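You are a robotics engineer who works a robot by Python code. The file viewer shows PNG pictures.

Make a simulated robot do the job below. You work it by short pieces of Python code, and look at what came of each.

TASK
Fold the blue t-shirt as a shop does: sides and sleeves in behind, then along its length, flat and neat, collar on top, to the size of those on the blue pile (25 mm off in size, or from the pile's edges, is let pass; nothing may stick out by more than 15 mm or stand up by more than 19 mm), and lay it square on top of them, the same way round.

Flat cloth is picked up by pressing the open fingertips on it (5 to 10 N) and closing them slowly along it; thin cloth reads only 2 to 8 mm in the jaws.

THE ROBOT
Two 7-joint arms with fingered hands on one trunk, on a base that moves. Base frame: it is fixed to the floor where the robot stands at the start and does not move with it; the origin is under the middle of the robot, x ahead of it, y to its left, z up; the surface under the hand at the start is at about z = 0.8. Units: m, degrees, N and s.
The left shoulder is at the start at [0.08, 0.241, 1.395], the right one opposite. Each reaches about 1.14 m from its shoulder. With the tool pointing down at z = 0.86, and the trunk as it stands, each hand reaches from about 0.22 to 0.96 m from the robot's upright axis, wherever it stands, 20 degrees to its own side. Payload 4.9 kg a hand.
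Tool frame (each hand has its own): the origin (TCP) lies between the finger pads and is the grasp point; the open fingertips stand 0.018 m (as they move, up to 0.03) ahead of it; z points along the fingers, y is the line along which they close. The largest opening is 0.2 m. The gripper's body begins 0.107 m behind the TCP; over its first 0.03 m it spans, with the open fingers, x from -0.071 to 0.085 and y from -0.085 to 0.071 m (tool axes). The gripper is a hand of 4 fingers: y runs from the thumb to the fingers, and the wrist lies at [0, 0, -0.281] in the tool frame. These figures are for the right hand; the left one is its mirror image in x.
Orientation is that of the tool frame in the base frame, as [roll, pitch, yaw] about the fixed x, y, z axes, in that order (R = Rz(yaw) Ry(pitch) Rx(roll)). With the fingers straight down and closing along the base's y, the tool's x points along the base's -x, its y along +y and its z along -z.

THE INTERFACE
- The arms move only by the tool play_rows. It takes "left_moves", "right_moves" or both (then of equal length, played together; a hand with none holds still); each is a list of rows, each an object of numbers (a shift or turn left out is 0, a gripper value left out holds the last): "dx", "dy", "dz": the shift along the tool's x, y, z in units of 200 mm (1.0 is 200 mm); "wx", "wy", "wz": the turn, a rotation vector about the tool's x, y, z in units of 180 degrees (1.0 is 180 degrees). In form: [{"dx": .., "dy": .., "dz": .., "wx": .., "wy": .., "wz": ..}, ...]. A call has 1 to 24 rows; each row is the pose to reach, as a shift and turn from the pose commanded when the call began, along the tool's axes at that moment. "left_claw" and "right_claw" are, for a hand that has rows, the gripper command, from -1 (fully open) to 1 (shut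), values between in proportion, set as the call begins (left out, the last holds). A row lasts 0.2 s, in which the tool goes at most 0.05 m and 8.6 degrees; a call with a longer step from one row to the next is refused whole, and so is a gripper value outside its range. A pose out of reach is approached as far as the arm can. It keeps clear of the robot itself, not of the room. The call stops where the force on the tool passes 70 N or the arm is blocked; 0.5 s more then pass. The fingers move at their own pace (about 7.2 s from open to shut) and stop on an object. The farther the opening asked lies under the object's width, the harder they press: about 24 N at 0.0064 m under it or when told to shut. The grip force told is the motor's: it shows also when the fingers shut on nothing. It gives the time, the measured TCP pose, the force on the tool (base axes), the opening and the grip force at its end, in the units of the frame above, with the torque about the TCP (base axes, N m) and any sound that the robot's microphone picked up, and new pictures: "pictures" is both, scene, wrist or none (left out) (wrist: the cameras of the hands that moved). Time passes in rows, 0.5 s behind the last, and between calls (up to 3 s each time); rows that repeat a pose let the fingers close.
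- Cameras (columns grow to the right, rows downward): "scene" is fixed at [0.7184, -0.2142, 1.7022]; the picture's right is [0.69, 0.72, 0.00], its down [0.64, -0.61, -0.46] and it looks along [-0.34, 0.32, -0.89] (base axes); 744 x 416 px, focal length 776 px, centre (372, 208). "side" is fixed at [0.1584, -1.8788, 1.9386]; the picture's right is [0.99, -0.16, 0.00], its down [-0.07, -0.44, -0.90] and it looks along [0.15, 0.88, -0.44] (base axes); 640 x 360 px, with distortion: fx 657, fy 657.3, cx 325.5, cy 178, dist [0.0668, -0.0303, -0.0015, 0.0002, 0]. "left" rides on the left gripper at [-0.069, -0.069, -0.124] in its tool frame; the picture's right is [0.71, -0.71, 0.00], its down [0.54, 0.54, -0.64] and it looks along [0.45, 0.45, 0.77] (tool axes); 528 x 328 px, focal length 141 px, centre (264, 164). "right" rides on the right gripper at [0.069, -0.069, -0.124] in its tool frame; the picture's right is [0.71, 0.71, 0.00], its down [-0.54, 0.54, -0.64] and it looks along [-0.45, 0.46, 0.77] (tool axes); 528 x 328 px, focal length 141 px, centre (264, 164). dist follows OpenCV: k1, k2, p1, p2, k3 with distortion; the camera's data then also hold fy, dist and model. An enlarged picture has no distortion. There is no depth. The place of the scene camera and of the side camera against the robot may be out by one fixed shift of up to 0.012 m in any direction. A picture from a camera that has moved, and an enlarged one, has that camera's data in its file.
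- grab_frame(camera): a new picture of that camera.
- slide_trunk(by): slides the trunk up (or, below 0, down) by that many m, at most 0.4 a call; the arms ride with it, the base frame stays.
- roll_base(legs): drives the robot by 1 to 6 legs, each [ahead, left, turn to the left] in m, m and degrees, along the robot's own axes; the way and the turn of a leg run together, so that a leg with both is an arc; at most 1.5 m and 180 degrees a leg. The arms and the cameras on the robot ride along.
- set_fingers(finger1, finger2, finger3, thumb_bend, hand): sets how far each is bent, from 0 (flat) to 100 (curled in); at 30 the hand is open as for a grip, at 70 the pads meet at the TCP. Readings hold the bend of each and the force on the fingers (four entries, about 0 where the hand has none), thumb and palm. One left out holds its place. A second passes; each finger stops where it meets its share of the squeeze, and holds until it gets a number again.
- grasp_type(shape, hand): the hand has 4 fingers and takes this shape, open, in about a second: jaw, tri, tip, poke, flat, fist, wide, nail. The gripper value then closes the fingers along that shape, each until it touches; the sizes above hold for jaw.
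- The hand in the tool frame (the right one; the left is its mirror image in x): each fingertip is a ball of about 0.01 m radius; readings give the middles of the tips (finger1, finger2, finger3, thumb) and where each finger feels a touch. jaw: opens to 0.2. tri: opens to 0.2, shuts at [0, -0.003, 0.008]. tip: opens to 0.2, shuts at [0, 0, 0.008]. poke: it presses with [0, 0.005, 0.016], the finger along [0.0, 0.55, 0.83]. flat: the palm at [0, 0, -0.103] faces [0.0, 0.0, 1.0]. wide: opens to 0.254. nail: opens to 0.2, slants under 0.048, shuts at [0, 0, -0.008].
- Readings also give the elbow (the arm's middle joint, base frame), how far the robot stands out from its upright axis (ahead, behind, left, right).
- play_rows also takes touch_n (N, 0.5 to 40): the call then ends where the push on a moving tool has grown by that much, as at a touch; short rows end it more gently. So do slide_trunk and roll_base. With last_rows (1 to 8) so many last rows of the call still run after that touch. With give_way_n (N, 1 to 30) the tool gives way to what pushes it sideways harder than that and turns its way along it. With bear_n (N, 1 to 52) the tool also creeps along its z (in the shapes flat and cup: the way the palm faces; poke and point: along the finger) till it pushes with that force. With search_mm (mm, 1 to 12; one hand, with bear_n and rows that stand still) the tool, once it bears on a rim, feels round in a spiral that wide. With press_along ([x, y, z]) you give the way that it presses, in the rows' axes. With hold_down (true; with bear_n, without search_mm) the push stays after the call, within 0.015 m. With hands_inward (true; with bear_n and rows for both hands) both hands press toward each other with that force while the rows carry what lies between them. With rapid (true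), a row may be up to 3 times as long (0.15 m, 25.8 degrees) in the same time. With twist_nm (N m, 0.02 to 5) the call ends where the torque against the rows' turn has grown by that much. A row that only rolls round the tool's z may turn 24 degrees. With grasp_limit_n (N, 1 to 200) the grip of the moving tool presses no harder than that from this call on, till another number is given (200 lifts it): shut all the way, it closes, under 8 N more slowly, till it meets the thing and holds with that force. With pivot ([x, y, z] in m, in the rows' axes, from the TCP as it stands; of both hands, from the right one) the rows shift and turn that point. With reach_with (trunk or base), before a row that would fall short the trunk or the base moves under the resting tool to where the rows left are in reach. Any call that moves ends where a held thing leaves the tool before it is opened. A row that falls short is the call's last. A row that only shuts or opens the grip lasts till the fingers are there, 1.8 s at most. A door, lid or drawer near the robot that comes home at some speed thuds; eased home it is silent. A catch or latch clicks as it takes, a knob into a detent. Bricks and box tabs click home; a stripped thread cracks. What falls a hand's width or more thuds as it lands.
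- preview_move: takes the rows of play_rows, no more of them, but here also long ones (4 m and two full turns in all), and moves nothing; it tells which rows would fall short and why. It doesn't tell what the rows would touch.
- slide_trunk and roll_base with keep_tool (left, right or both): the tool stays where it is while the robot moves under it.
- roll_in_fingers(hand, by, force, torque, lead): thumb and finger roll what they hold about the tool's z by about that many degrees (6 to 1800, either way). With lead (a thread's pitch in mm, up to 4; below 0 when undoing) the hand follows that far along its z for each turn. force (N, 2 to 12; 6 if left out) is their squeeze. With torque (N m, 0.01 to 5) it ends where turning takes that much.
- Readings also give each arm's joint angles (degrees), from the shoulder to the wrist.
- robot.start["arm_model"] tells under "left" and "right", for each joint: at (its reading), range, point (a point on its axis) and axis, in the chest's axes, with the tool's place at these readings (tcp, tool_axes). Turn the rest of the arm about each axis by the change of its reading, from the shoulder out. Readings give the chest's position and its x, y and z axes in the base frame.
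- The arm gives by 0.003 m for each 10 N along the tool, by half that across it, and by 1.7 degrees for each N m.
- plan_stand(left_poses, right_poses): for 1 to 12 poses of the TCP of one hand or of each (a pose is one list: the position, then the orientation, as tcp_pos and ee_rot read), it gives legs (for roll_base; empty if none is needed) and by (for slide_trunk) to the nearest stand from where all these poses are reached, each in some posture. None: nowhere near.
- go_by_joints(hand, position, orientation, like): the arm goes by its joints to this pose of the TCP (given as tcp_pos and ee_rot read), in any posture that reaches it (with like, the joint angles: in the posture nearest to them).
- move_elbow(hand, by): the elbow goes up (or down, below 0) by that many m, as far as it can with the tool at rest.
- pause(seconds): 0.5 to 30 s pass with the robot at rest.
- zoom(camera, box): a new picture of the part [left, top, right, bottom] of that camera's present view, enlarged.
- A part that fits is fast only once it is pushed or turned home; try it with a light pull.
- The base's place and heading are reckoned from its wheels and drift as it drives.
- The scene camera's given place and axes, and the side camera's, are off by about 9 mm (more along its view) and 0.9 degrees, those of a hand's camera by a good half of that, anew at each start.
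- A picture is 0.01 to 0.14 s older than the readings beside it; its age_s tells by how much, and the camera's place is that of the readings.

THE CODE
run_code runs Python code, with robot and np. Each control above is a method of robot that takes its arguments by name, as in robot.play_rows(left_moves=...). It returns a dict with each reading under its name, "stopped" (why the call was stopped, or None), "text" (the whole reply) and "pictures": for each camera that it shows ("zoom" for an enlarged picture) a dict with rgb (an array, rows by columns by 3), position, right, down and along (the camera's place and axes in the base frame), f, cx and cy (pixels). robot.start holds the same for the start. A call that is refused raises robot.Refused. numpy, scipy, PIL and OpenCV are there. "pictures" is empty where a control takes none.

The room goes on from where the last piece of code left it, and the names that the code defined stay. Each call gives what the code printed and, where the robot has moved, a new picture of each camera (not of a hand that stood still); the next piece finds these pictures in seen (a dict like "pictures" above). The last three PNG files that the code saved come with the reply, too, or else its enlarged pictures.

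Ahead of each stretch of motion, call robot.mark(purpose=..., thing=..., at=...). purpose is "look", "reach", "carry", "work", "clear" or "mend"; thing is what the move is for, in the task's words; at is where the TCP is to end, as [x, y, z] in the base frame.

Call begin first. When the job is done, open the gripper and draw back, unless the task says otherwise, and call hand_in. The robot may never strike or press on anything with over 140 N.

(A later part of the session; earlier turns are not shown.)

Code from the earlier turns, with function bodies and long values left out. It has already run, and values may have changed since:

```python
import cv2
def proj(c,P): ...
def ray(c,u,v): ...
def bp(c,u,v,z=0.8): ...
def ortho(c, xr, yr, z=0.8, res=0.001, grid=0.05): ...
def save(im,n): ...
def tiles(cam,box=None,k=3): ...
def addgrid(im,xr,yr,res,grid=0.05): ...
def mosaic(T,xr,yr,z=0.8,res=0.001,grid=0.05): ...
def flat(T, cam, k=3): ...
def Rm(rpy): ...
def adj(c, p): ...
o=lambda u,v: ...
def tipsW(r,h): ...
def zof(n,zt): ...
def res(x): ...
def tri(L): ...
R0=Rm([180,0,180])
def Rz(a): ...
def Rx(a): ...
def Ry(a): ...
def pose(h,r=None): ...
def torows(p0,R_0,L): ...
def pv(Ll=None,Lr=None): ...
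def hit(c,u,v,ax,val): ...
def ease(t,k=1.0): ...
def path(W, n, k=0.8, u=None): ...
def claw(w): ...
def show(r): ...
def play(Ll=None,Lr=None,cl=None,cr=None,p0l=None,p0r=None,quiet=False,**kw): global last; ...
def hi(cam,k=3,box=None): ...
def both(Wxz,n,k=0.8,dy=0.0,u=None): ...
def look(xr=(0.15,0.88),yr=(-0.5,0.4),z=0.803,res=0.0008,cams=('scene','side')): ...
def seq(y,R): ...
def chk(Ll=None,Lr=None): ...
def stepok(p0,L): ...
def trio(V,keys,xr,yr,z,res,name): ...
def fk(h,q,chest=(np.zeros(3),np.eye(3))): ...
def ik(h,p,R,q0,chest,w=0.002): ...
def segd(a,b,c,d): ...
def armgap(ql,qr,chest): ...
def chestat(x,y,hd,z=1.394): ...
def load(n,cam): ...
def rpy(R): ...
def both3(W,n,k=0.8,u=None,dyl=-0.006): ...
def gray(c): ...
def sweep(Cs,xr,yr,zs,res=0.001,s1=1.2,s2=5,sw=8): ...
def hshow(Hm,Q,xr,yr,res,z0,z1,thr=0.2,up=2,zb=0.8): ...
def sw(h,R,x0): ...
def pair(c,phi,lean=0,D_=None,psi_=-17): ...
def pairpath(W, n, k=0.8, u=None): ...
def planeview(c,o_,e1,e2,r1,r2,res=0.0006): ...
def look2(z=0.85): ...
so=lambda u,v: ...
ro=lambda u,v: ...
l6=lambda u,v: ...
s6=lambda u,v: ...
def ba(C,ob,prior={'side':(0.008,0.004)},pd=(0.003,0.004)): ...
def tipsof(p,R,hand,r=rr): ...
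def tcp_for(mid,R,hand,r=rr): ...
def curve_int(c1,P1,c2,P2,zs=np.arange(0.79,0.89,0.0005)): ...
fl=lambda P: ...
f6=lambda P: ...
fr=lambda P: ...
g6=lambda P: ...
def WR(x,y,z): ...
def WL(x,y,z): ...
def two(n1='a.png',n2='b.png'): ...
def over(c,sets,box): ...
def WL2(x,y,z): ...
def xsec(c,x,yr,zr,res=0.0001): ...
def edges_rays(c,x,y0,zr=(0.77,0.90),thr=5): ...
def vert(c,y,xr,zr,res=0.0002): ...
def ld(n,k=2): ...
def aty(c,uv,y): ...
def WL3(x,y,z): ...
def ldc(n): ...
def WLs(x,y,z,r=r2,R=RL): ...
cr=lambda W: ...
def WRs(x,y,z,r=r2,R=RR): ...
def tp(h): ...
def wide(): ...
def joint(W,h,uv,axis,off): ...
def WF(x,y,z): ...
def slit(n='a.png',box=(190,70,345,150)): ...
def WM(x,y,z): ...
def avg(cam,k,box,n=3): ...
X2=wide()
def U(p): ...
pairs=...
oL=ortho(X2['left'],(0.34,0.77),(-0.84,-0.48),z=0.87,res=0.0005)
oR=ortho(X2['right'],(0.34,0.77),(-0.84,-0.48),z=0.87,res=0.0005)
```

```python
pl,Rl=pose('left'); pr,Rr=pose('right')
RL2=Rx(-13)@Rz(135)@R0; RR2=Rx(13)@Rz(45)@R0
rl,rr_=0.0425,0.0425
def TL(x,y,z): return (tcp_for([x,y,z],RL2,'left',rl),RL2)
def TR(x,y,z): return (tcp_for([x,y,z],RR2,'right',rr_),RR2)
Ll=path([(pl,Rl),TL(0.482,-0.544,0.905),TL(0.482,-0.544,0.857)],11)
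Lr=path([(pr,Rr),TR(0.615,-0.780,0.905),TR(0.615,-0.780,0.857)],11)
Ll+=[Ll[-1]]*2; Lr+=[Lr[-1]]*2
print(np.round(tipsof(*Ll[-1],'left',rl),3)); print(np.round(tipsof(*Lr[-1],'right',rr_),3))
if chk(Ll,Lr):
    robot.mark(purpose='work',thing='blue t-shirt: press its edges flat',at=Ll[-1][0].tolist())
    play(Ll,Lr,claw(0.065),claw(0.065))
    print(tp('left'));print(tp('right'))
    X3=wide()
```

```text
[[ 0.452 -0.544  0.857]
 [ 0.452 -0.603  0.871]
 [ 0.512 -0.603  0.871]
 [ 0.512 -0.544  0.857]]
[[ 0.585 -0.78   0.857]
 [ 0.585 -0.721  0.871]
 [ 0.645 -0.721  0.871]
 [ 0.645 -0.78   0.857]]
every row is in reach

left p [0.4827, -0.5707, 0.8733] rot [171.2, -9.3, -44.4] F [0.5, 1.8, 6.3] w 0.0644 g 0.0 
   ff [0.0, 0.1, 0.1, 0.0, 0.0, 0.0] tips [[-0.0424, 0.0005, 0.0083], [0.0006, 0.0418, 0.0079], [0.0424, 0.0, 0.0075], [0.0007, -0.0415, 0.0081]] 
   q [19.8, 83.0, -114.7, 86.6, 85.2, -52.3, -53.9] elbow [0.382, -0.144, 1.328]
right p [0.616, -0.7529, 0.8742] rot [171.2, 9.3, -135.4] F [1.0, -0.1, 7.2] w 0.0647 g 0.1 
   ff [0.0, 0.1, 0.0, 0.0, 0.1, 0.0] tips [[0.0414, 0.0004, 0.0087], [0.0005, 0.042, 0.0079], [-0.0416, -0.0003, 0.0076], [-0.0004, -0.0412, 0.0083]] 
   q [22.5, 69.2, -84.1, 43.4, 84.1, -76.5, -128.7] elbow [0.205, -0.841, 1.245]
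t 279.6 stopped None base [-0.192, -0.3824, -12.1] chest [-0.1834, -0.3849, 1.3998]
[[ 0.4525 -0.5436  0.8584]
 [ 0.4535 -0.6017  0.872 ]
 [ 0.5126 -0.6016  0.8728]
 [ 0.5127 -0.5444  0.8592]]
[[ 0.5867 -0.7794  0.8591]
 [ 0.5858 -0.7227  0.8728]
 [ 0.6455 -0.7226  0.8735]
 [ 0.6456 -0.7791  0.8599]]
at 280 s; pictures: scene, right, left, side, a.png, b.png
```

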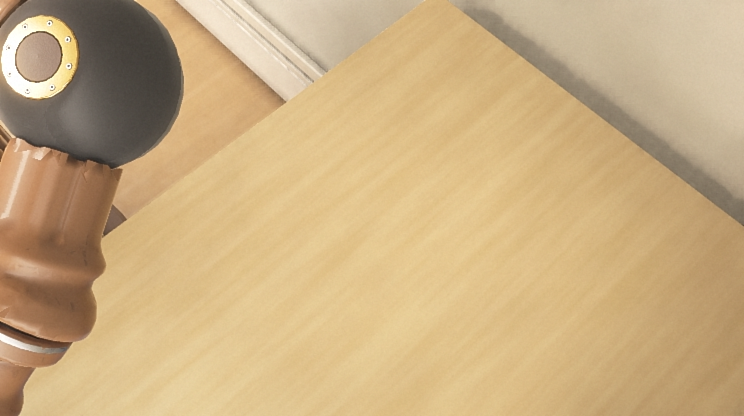

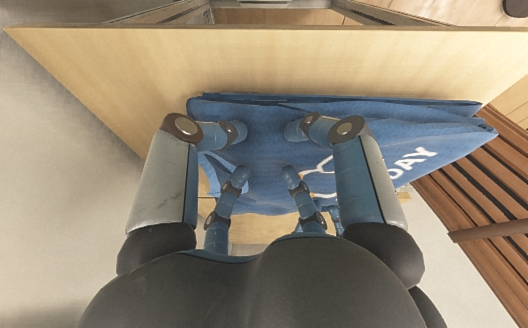

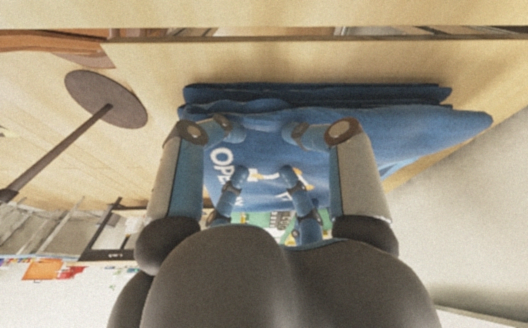

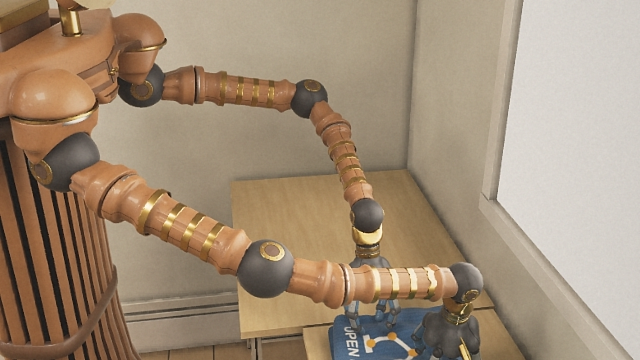

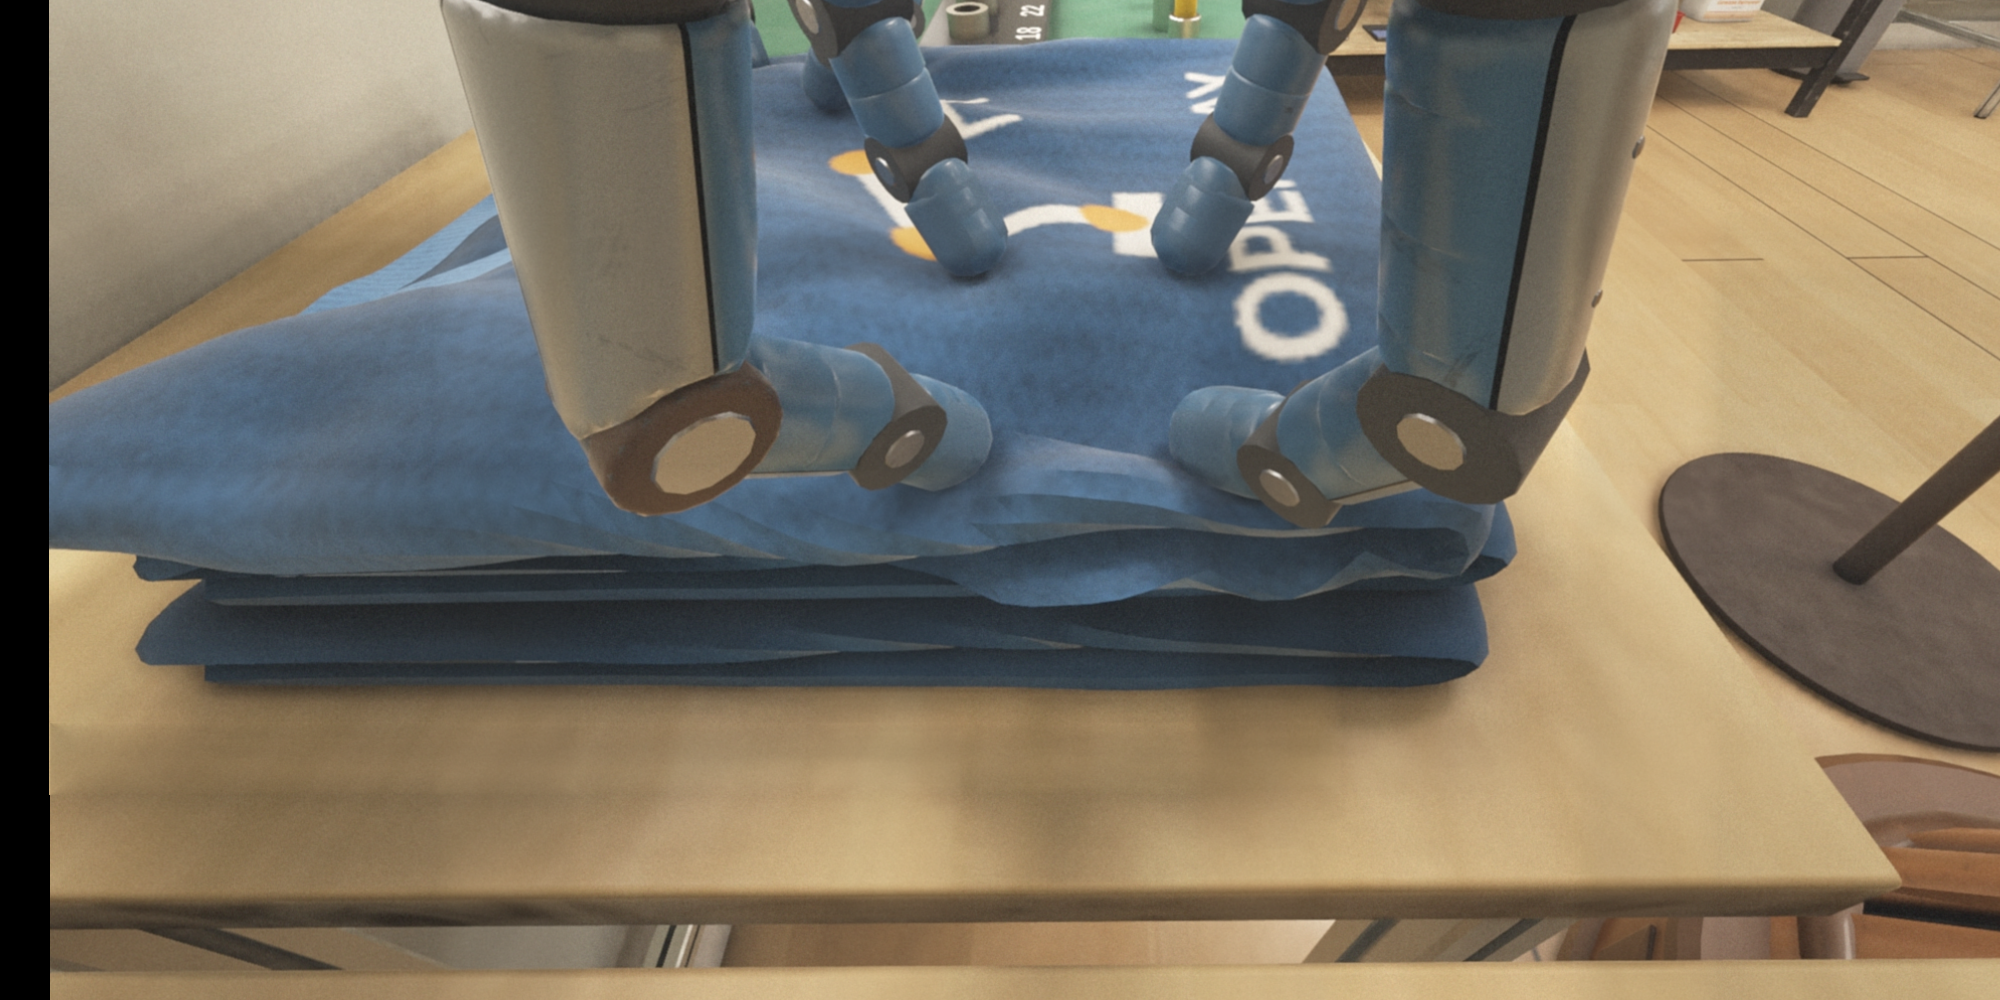

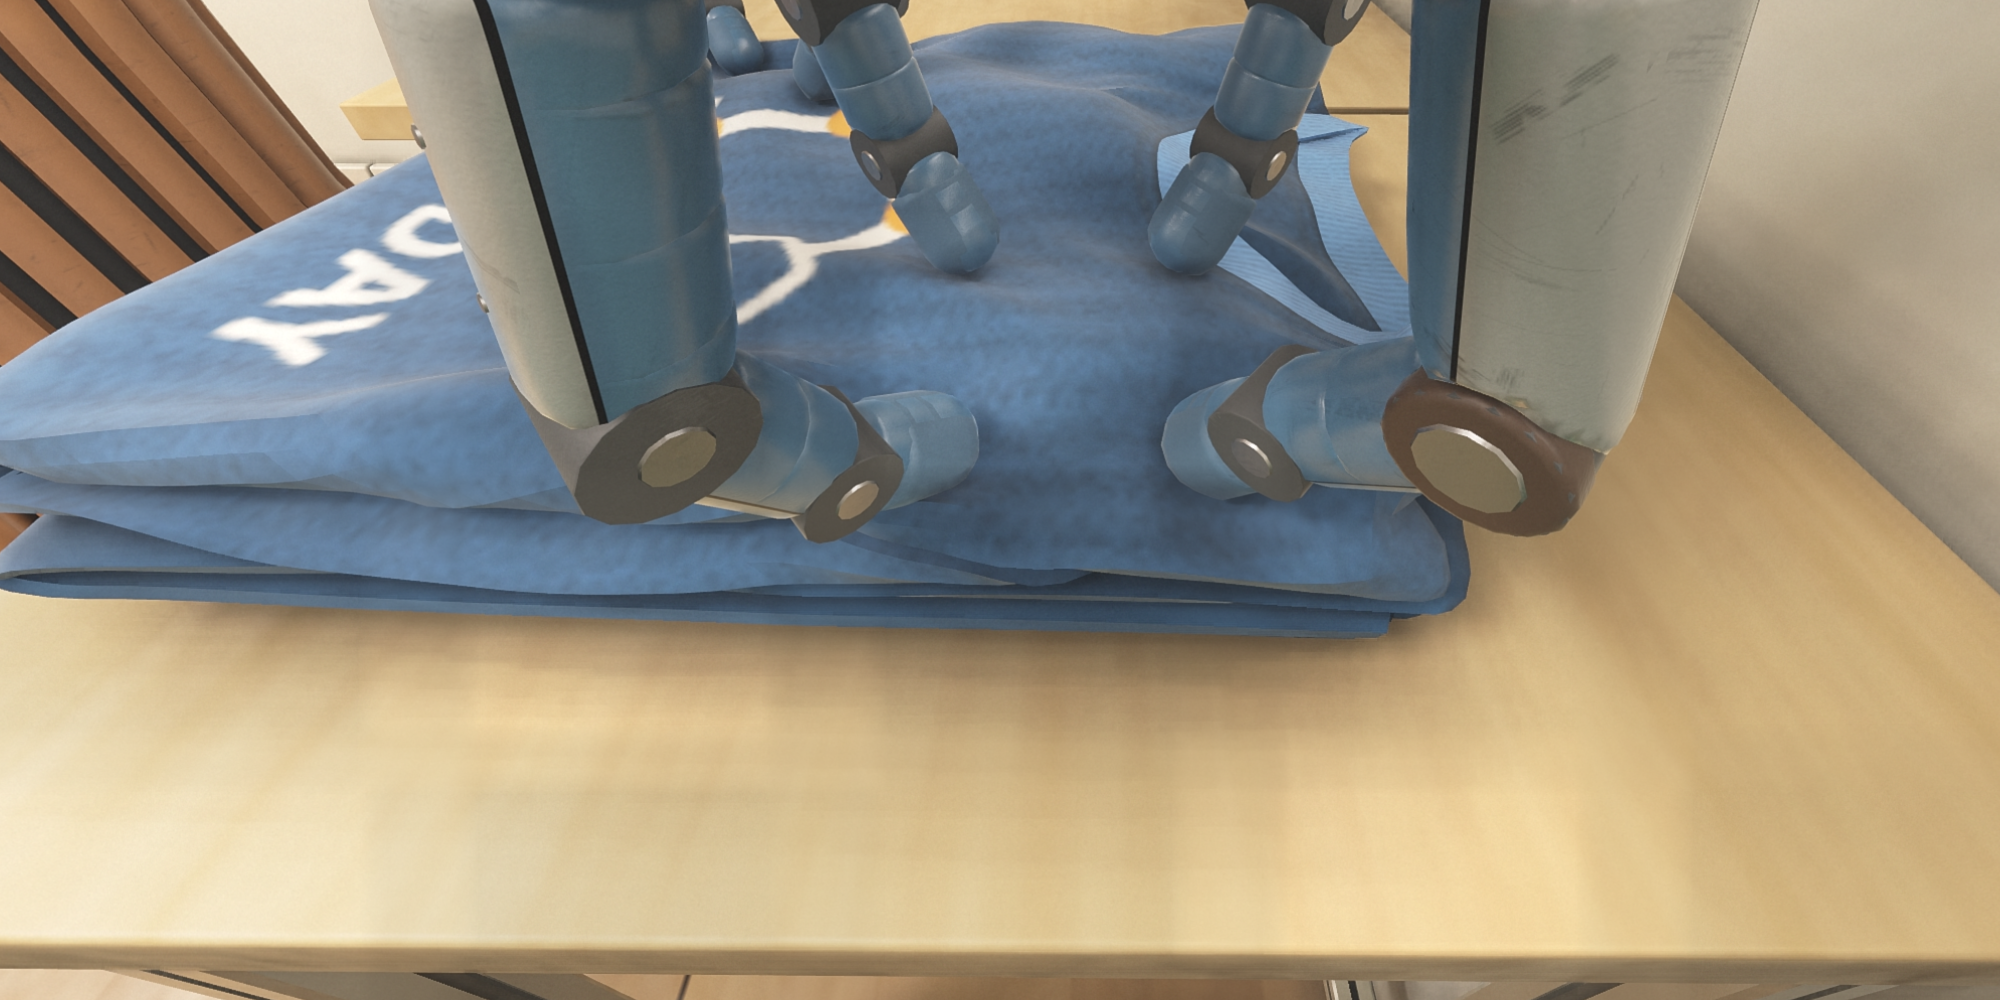

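```python
print('+y ridge from right cam')
for p in [(920,42),(980,26),(1030,20),(1090,26),(1145,35),(1200,27),(1235,25)]:
    print(p,[aty(X3['right'],U(p),y) for y in (-0.535,-0.55,-0.565)])
print('-y ridge from left cam')
for p in [(930,46),(1030,42),(1070,39),(1150,40),(1240,40)]:
    print(p,[aty(X3['left'],U(p),y) for y in (-0.79,-0.775,-0.76)])
print('neck bump from right cam')
for p in [(1000,85),(1060,87),(1110,90),(1150,102)]:
    print(p,[aty(X3['right'],U(p),y) for y in (-0.60,-0.615,-0.63,-0.645)])
```

```text
+y ridge from right cam
(920, 42) [array([ 0.5393, -0.535 ,  0.86  ]), array([ 0.5427, -0.55  ,  0.8651]), array([ 0.5462, -0.565 ,  0.8701])]
(980, 26) [array([ 0.5689, -0.535 ,  0.8679]), array([ 0.5711, -0.55  ,  0.8726]), array([ 0.5732, -0.565 ,  0.8773])]
(1030, 20) [array([ 0.5929, -0.535 ,  0.8709]), array([ 0.594 , -0.55  ,  0.8755]), array([ 0.5951, -0.565 ,  0.88  ])]
(1090, 26) [array([ 0.6214, -0.535 ,  0.8683]), array([ 0.6212, -0.55  ,  0.873 ]), array([ 0.6211, -0.565 ,  0.8777])]
(1145, 35) [array([ 0.6478, -0.535 ,  0.8643]), array([ 0.6465, -0.55  ,  0.8691]), array([ 0.6452, -0.565 ,  0.874 ])]
(1200, 27) [array([ 0.6738, -0.535 ,  0.8683]), array([ 0.6714, -0.55  ,  0.873 ]), array([ 0.6689, -0.565 ,  0.8777])]
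(1235, 25) [array([ 0.6903, -0.535 ,  0.8694]), array([ 0.6872, -0.55  ,  0.874 ]), array([ 0.684 , -0.565 ,  0.8786])]
-y ridge from left cam
(930, 46) [array([ 0.5585, -0.79  ,  0.8625]), array([ 0.5552, -0.775 ,  0.8675]), array([ 0.5519, -0.76  ,  0.8725])]
(1030, 42) [array([ 0.5091, -0.79  ,  0.8641]), array([ 0.5079, -0.775 ,  0.869 ]), array([ 0.5068, -0.76  ,  0.8739])]
(1070, 39) [array([ 0.4894, -0.79  ,  0.8653]), array([ 0.4891, -0.775 ,  0.8702]), array([ 0.4888, -0.76  ,  0.8751])]
(1150, 40) [array([ 0.4502, -0.79  ,  0.8645]), array([ 0.4516, -0.775 ,  0.8694]), array([ 0.4529, -0.76  ,  0.8743])]
(1240, 40) [array([ 0.4061, -0.79  ,  0.8641]), array([ 0.4094, -0.775 ,  0.869 ]), array([ 0.4127, -0.76  ,  0.8739])]
neck bump from right cam
(1000, 85) [array([ 0.5845, -0.6   ,  0.8647]), array([ 0.5863, -0.615 ,  0.8706]), array([ 0.5881, -0.63  ,  0.8766]), array([ 0.5899, -0.645 ,  0.8826])]
(1060, 87) [array([ 0.6089, -0.6   ,  0.864 ]), array([ 0.6094, -0.615 ,  0.8701]), array([ 0.6098, -0.63  ,  0.8761]), array([ 0.6103, -0.645 ,  0.8821])]
(1110, 90) [array([ 0.6292, -0.6   ,  0.863 ]), array([ 0.6286, -0.615 ,  0.869 ]), array([ 0.628 , -0.63  ,  0.8751]), array([ 0.6274, -0.645 ,  0.8812])]
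(1150, 102) [array([ 0.6459, -0.6   ,  0.8579]), array([ 0.6444, -0.615 ,  0.8643]), array([ 0.6428, -0.63  ,  0.8706]), array([ 0.6413, -0.645 ,  0.877 ])]
at 280 s; pictures: none, as the robot has not moved
```

```python
cR=hi('right',6,[440,80,528,170]); cL=hi('left',6,[150,60,260,150])
cL2=hi('left',6,[410,60,520,170])
print(cR['rgb'].shape,cL['rgb'].shape)
def up(c,f=2): return cv2.resize(np.ascontiguousarray(c['rgb'][::-1,::-1]),None,fx=f,fy=f,interpolation=cv2.INTER_CUBIC)
for c in (cR,cL,cL2): print(c['rgb'].shape,c['cx'],c['cy'],c['f'])
save(np.ascontiguousarray(cR['rgb'][::-1,::-1]),'a.png')
```

```text
(1968, 3168, 3) (1968, 3168, 3)
(1968, 3168, 3) 1584.0 984.0 846.0
(1968, 3168, 3) 1584.0 984.0 846.0
(1968, 3168, 3) 1584.0 984.0 846.0
at 280 s; pictures: none, as the robot has not moved
```

```python
A=cR['rgb'][480:1020,2640:3168][::-1,::-1]; B=cL['rgb'][360:900,900:1560][::-1,::-1]; C=cL2['rgb'][420:960,2460:3120][::-1,::-1]
save(cv2.resize(np.ascontiguousarray(A),None,fx=2,fy=2,interpolation=cv2.INTER_CUBIC),'d.png')
save(cv2.resize(np.ascontiguousarray(B),None,fx=2,fy=2,interpolation=cv2.INTER_CUBIC),'e.png')
save(cv2.resize(np.ascontiguousarray(C),None,fx=2,fy=2,interpolation=cv2.INTER_CUBIC),'f.png')
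```

```text
at 280 s; pictures: d.png, e.png, f.png
```

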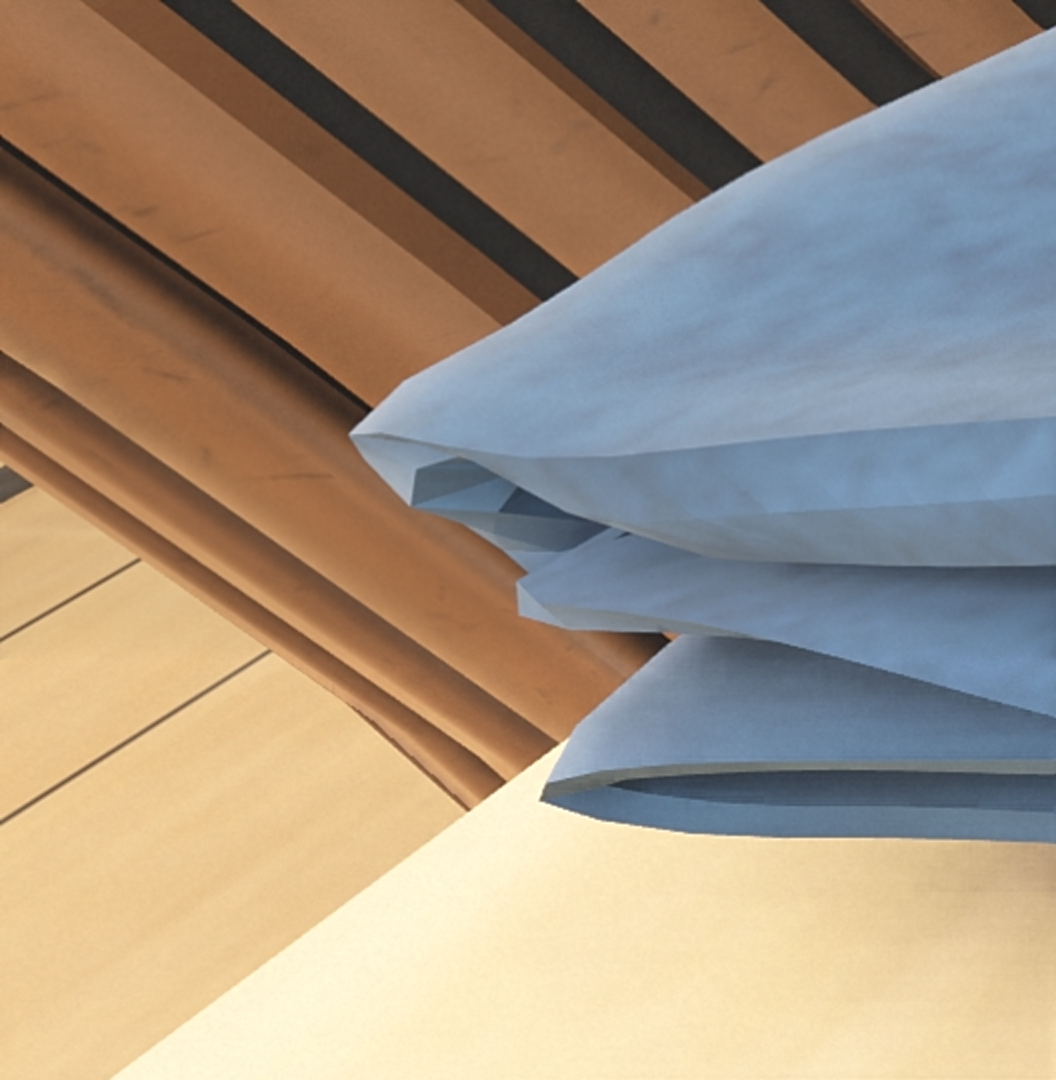

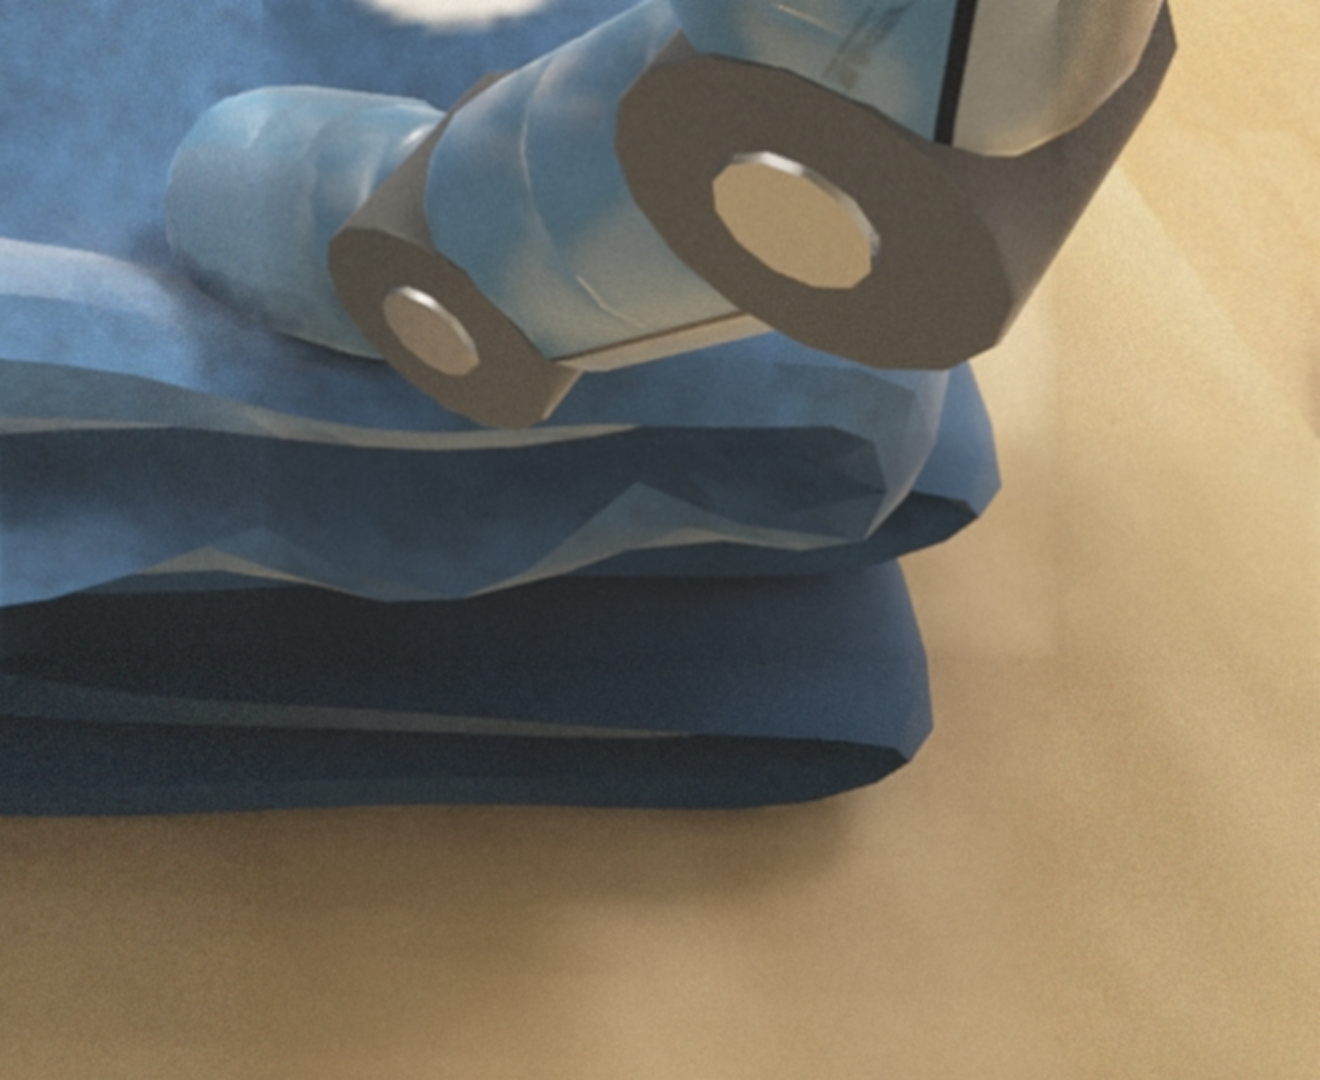

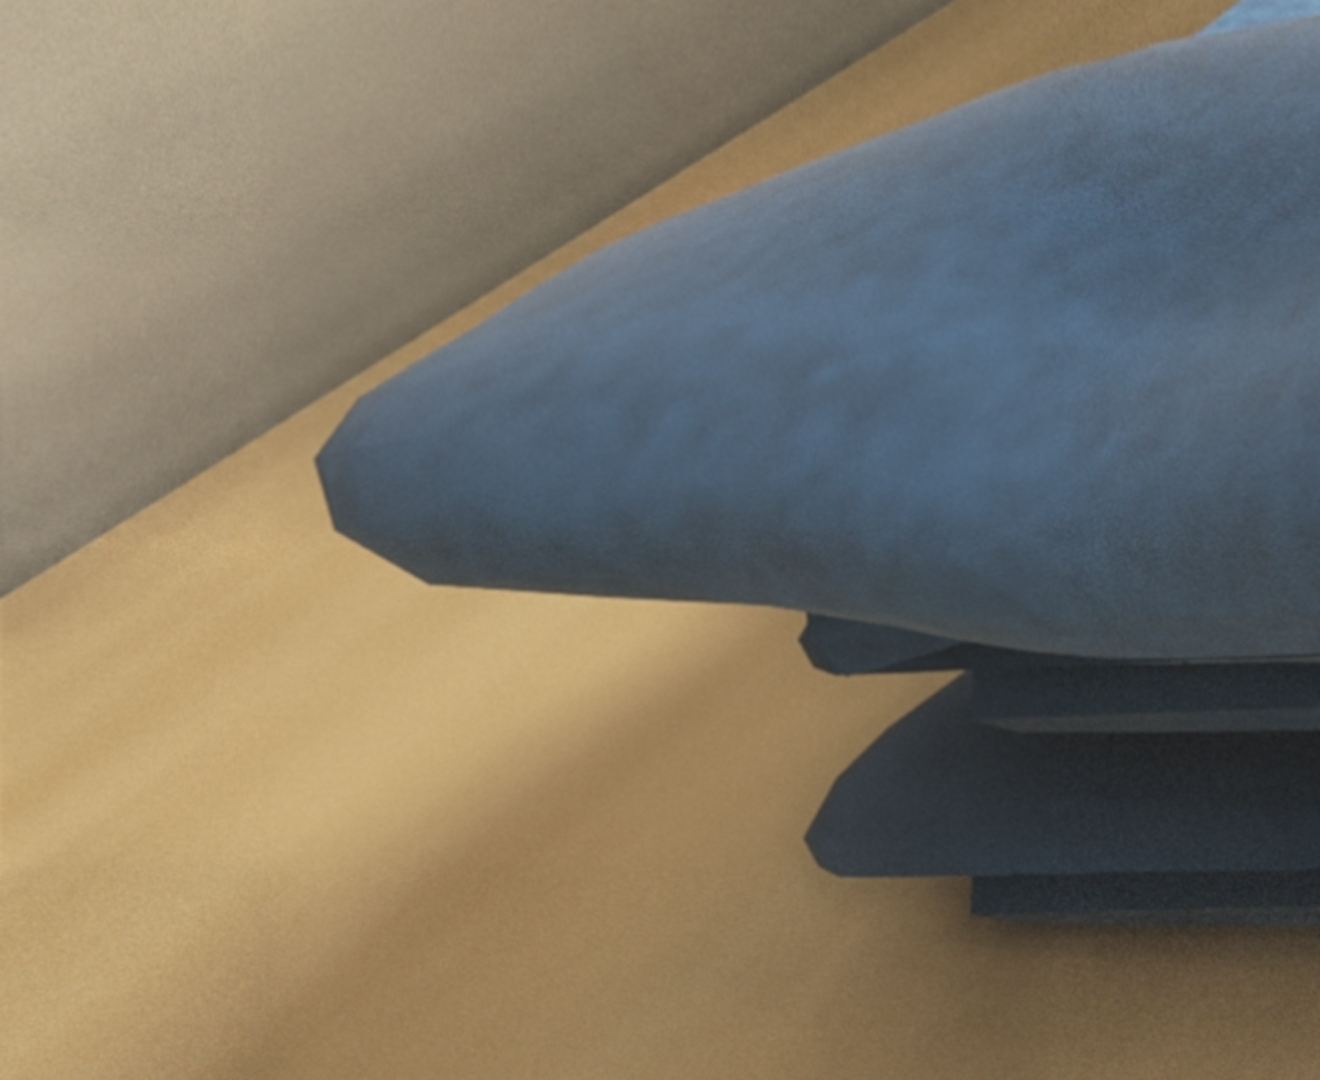

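```python
D=lambda p:(3168-p[0]/2,1020-p[1]/2); E=lambda p:(1560-p[0]/2,900-p[1]/2); F=lambda p:(3120-p[0]/2,960-p[1]/2)
print('mine -y fold',tri([(cR,D((352,435))),(X2['right'],U((475,612)))]))
print('mine -y fold low',tri([(cR,D((520,600))),(X2['right'],U((516,650)))]))
print('pile -y fold',tri([(cR,D((542,797))),(X2['right'],U((514,703)))]))
print('mine +y shoulder',tri([(cL2,F((317,462))),(X2['left'],U((517,630)))]))
print('pile low +y shoulder',tri([(cL2,F((806,838))),(X2['left'],U((593,724)))]))
print('pile top +y shoulder',tri([(cL2,F((800,640))),(X2['left'],U((600,682)))]))
print('pile low +y fold',tri([(cL,E((932,728))),(X2['left'],U((1534,738)))]))
print('pile top +y fold',tri([(cL,E((1000,485))),(X2['left'],U((1555,668)))]))
print('mine +y fold',[aty(cL,E((945,400)),y) for y in (-0.525,-0.535)])
print('collar +y tip',tri([(X3['right'],U((1367,128))),(X2['right'],U((1414,266)))]))
print('pile -y shoulder',tri([(X3['right'],U((1468,590))),(X2['right'],U((1511,700)))]))
```

```text
mine -y fold (array([ 0.37595117, -0.78001061,  0.86037814]), [array([-1.5,  1. ]), array([ 0.5, -0.7])])
mine -y fold low (array([ 0.38456195, -0.78579457,  0.84590185]), [array([-4.2,  3.1]), array([ 1.4, -2. ])])
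pile -y fold (array([ 0.38021818, -0.79448523,  0.82806417]), [array([-1.4,  1.1]), array([ 0.4, -0.7])])
mine +y shoulder (array([ 0.71103648, -0.53027178,  0.863505  ]), [array([-10.8,   9.4]), array([ 3.4, -5.8])])
pile low +y shoulder (array([ 0.70653542, -0.5243091 ,  0.81169272]), [array([-6.9,  8. ]), array([ 2.3, -5. ])])
pile top +y shoulder (array([ 0.69737783, -0.53031091,  0.83343157]), [array([ 1.4, -1.5]), array([-0.5,  0.9])])
pile low +y fold (array([ 0.38655744, -0.52428484,  0.80508944]), [array([-1.8,  0.7]), array([ 1.1, -0.4])])
pile top +y fold (array([ 0.37973802, -0.53856528,  0.82461443]), [array([-2.4,  0.3]), array([ 1.4, -0.1])])
mine +y fold [array([ 0.4035, -0.525 ,  0.8585]), array([ 0.3939, -0.535 ,  0.8439])]
collar +y tip (array([ 0.74353066, -0.58724893,  0.84135661]), [array([ 0., -0.]), array([-0.,  0.])])
pile -y shoulder (array([ 0.70095495, -0.79586452,  0.83223687]), [array([-0.9,  0. ]), array([0.6, 0. ])])
at 280 s; pictures: none, as the robot has not moved
```

```python
pl,Rl=pose('left'); pr,Rr=pose('right')
Ll=path([(pl,Rl),TL(0.480,-0.544,0.8603),TL(0.469,-0.544,0.8603)],6,u=[0,0.35,1])
Lr=path([(pr,Rr),TR(0.617,-0.780,0.861),TR(0.622,-0.780,0.861)],6,u=[0,0.35,1])
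robot.mark(purpose='work',thing='blue t-shirt: stroke it square on the pile',at=Ll[-1][0].tolist())
play(Ll,Lr)
print(tp('left'));print(tp('right'))
X4=wide()
```

```text
left p [0.4702, -0.5715, 0.8743] rot [170.8, -9.2, -44.4] F [2.7, 0.7, 4.5] w 0.065 g 0.0 
   ff [0.0, 0.1, 0.0, 0.0, 0.0, 0.0] tips [[-0.0422, -0.0011, 0.0082], [0.0006, 0.0418, 0.0079], [0.0424, 0.0, 0.0075], [0.0, -0.0433, 0.0075]] 
   q [20.2, 83.0, -114.7, 88.5, 84.3, -52.3, -52.2] elbow [0.382, -0.14, 1.328]
right p [0.6215, -0.7528, 0.8745] rot [170.6, 8.9, -135.7] F [-2.5, 0.5, 5.9] w 0.0637 g 0.1 
   ff [0.0, 0.0, 0.0, 0.0, 0.0, 0.0] tips [[0.0433, 0.0013, 0.0092], [0.0005, 0.042, 0.0079], [-0.0416, -0.0003, 0.0076], [-0.0005, -0.0428, 0.0093]] 
   q [20.4, 69.5, -83.3, 39.5, 84.8, -77.0, -130.3] elbow [0.213, -0.828, 1.248]
t 281.4 stopped None base [-0.192, -0.3824, -12.1] chest [-0.1832, -0.3849, 1.3997]
[[ 0.4412 -0.5434  0.8594]
 [ 0.441  -0.6024  0.8733]
 [ 0.5001 -0.6025  0.8738]
 [ 0.5009 -0.5434  0.8602]]
[[ 0.5899 -0.7797  0.859 ]
 [ 0.5914 -0.7225  0.8735]
 [ 0.6511 -0.7226  0.8735]
 [ 0.6521 -0.7798  0.8586]]
at 283 s; pictures: scene, right, left, side, a.png, b.png
```

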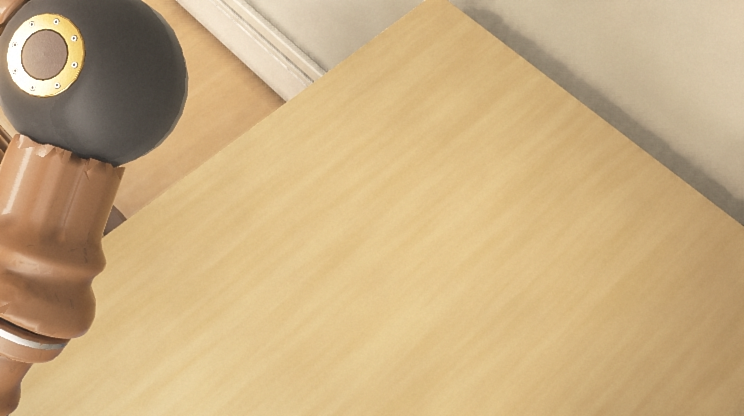

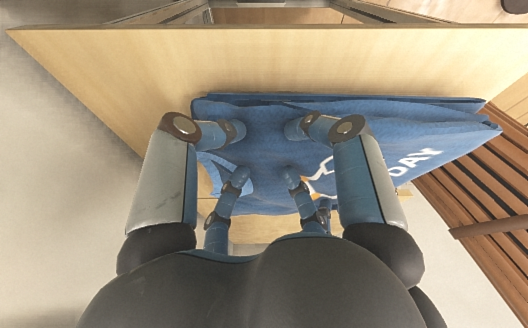

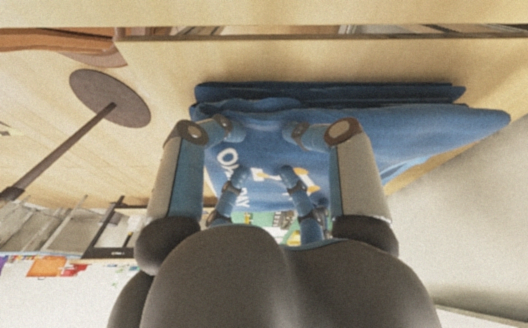

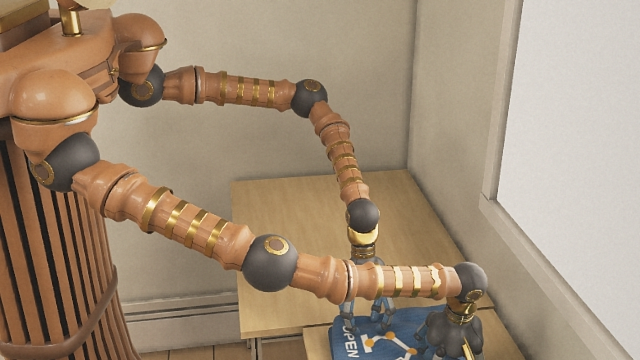

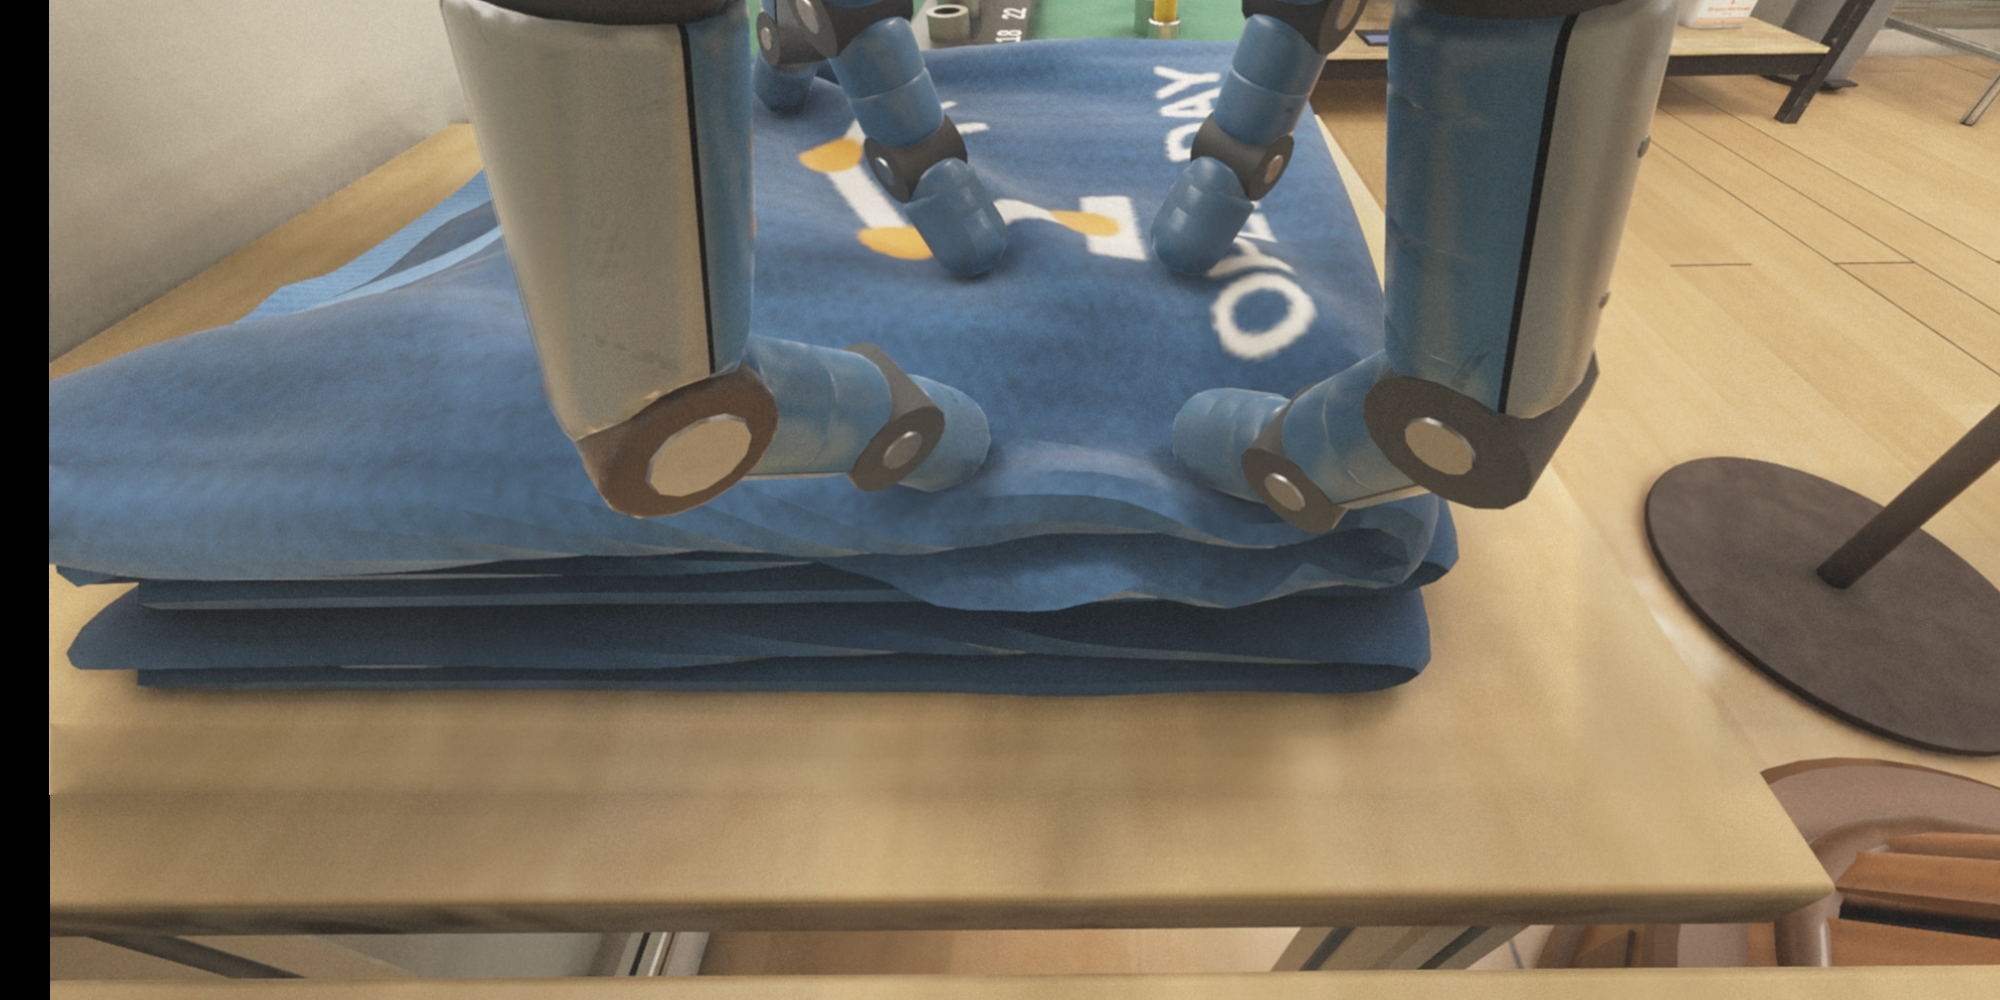

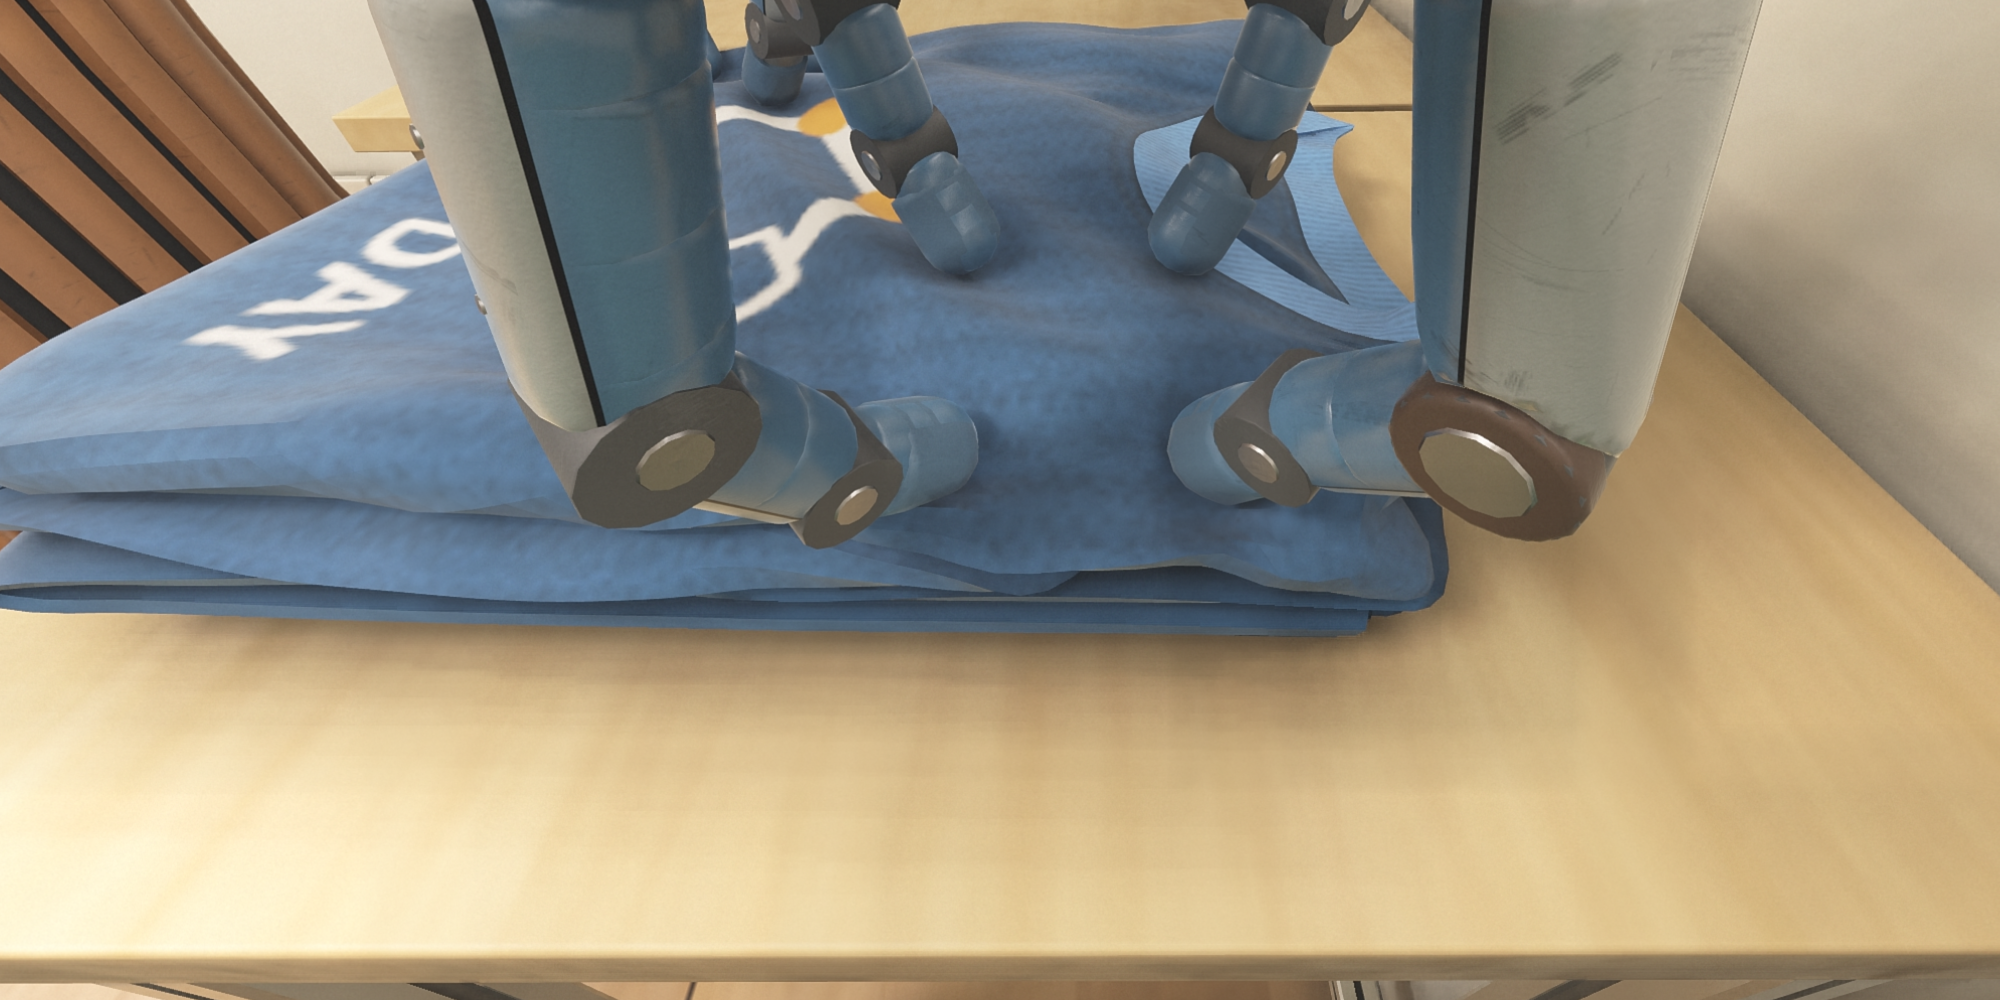

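```python
pl,Rl=pose('left'); pr,Rr=pose('right')
Ll=path([(pl,Rl),TL(0.473,-0.544,0.90),TL(0.55,-0.546,0.918),TL(0.622,-0.549,0.90),TL(0.625,-0.549,0.858)],14)
Lr=path([(pr,Rr),TR(0.618,-0.782,0.90),TR(0.55,-0.80,0.925)],14)
Ll+=[Ll[-1]]; Lr+=[Lr[-1]]
if chk(Ll,Lr):
    robot.mark(purpose='work',thing='blue t-shirt: press its edges flat',at=Ll[-1][0].tolist())
    play(Ll,Lr)
    print(tp('left'));print(tp('right'))
    X5=wide()
```

```text
every row is in reach

left p [0.6241, -0.5763, 0.8742] rot [170.7, -8.8, -44.3] F [-2.2, 1.5, 11.6] w 0.0644 g 0.1 
   ff [0.1, 0.0, 0.1, 0.0, 0.1, 0.0] tips [[-0.0402, 0.0016, 0.0063], [0.0006, 0.0418, 0.0079], [0.0424, 0.0, 0.0075], [0.0005, -0.0414, 0.0076]] 
   q [11.3, 78.3, -107.1, 54.2, 98.5, -58.8, -81.9] elbow [0.374, -0.211, 1.297]
right p [0.5489, -0.772, 0.9379] rot [170.5, 9.4, -135.8] F [1.8, 1.8, -0.9] w 0.065 g 0.0 
   ff [0.0, 0.1, 0.0, 0.1, 0.0, 0.0] tips [[0.0419, 0.0001, 0.0088], [0.0005, 0.042, 0.0079], [-0.0416, -0.0003, 0.0076], [-0.0006, -0.0426, 0.0077]] 
   q [37.6, 71.0, -86.7, 68.9, 83.6, -81.7, -117.2] elbow [0.142, -0.932, 1.256]
t 286.0 stopped None base [-0.192, -0.3824, -12.1] chest [-0.1834, -0.3857, 1.3996]
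[[ 0.5945 -0.551   0.8622]
 [ 0.5949 -0.6073  0.8733]
 [ 0.6541 -0.6072  0.8734]
 [ 0.6537 -0.5498  0.8603]]
[[ 0.5192 -0.7987  0.9225]
 [ 0.5189 -0.7416  0.937 ]
 [ 0.5785 -0.7418  0.9373]
 [ 0.5794 -0.7991  0.9236]]
at 286 s; pictures: scene, right, left, side, a.png, b.png
```

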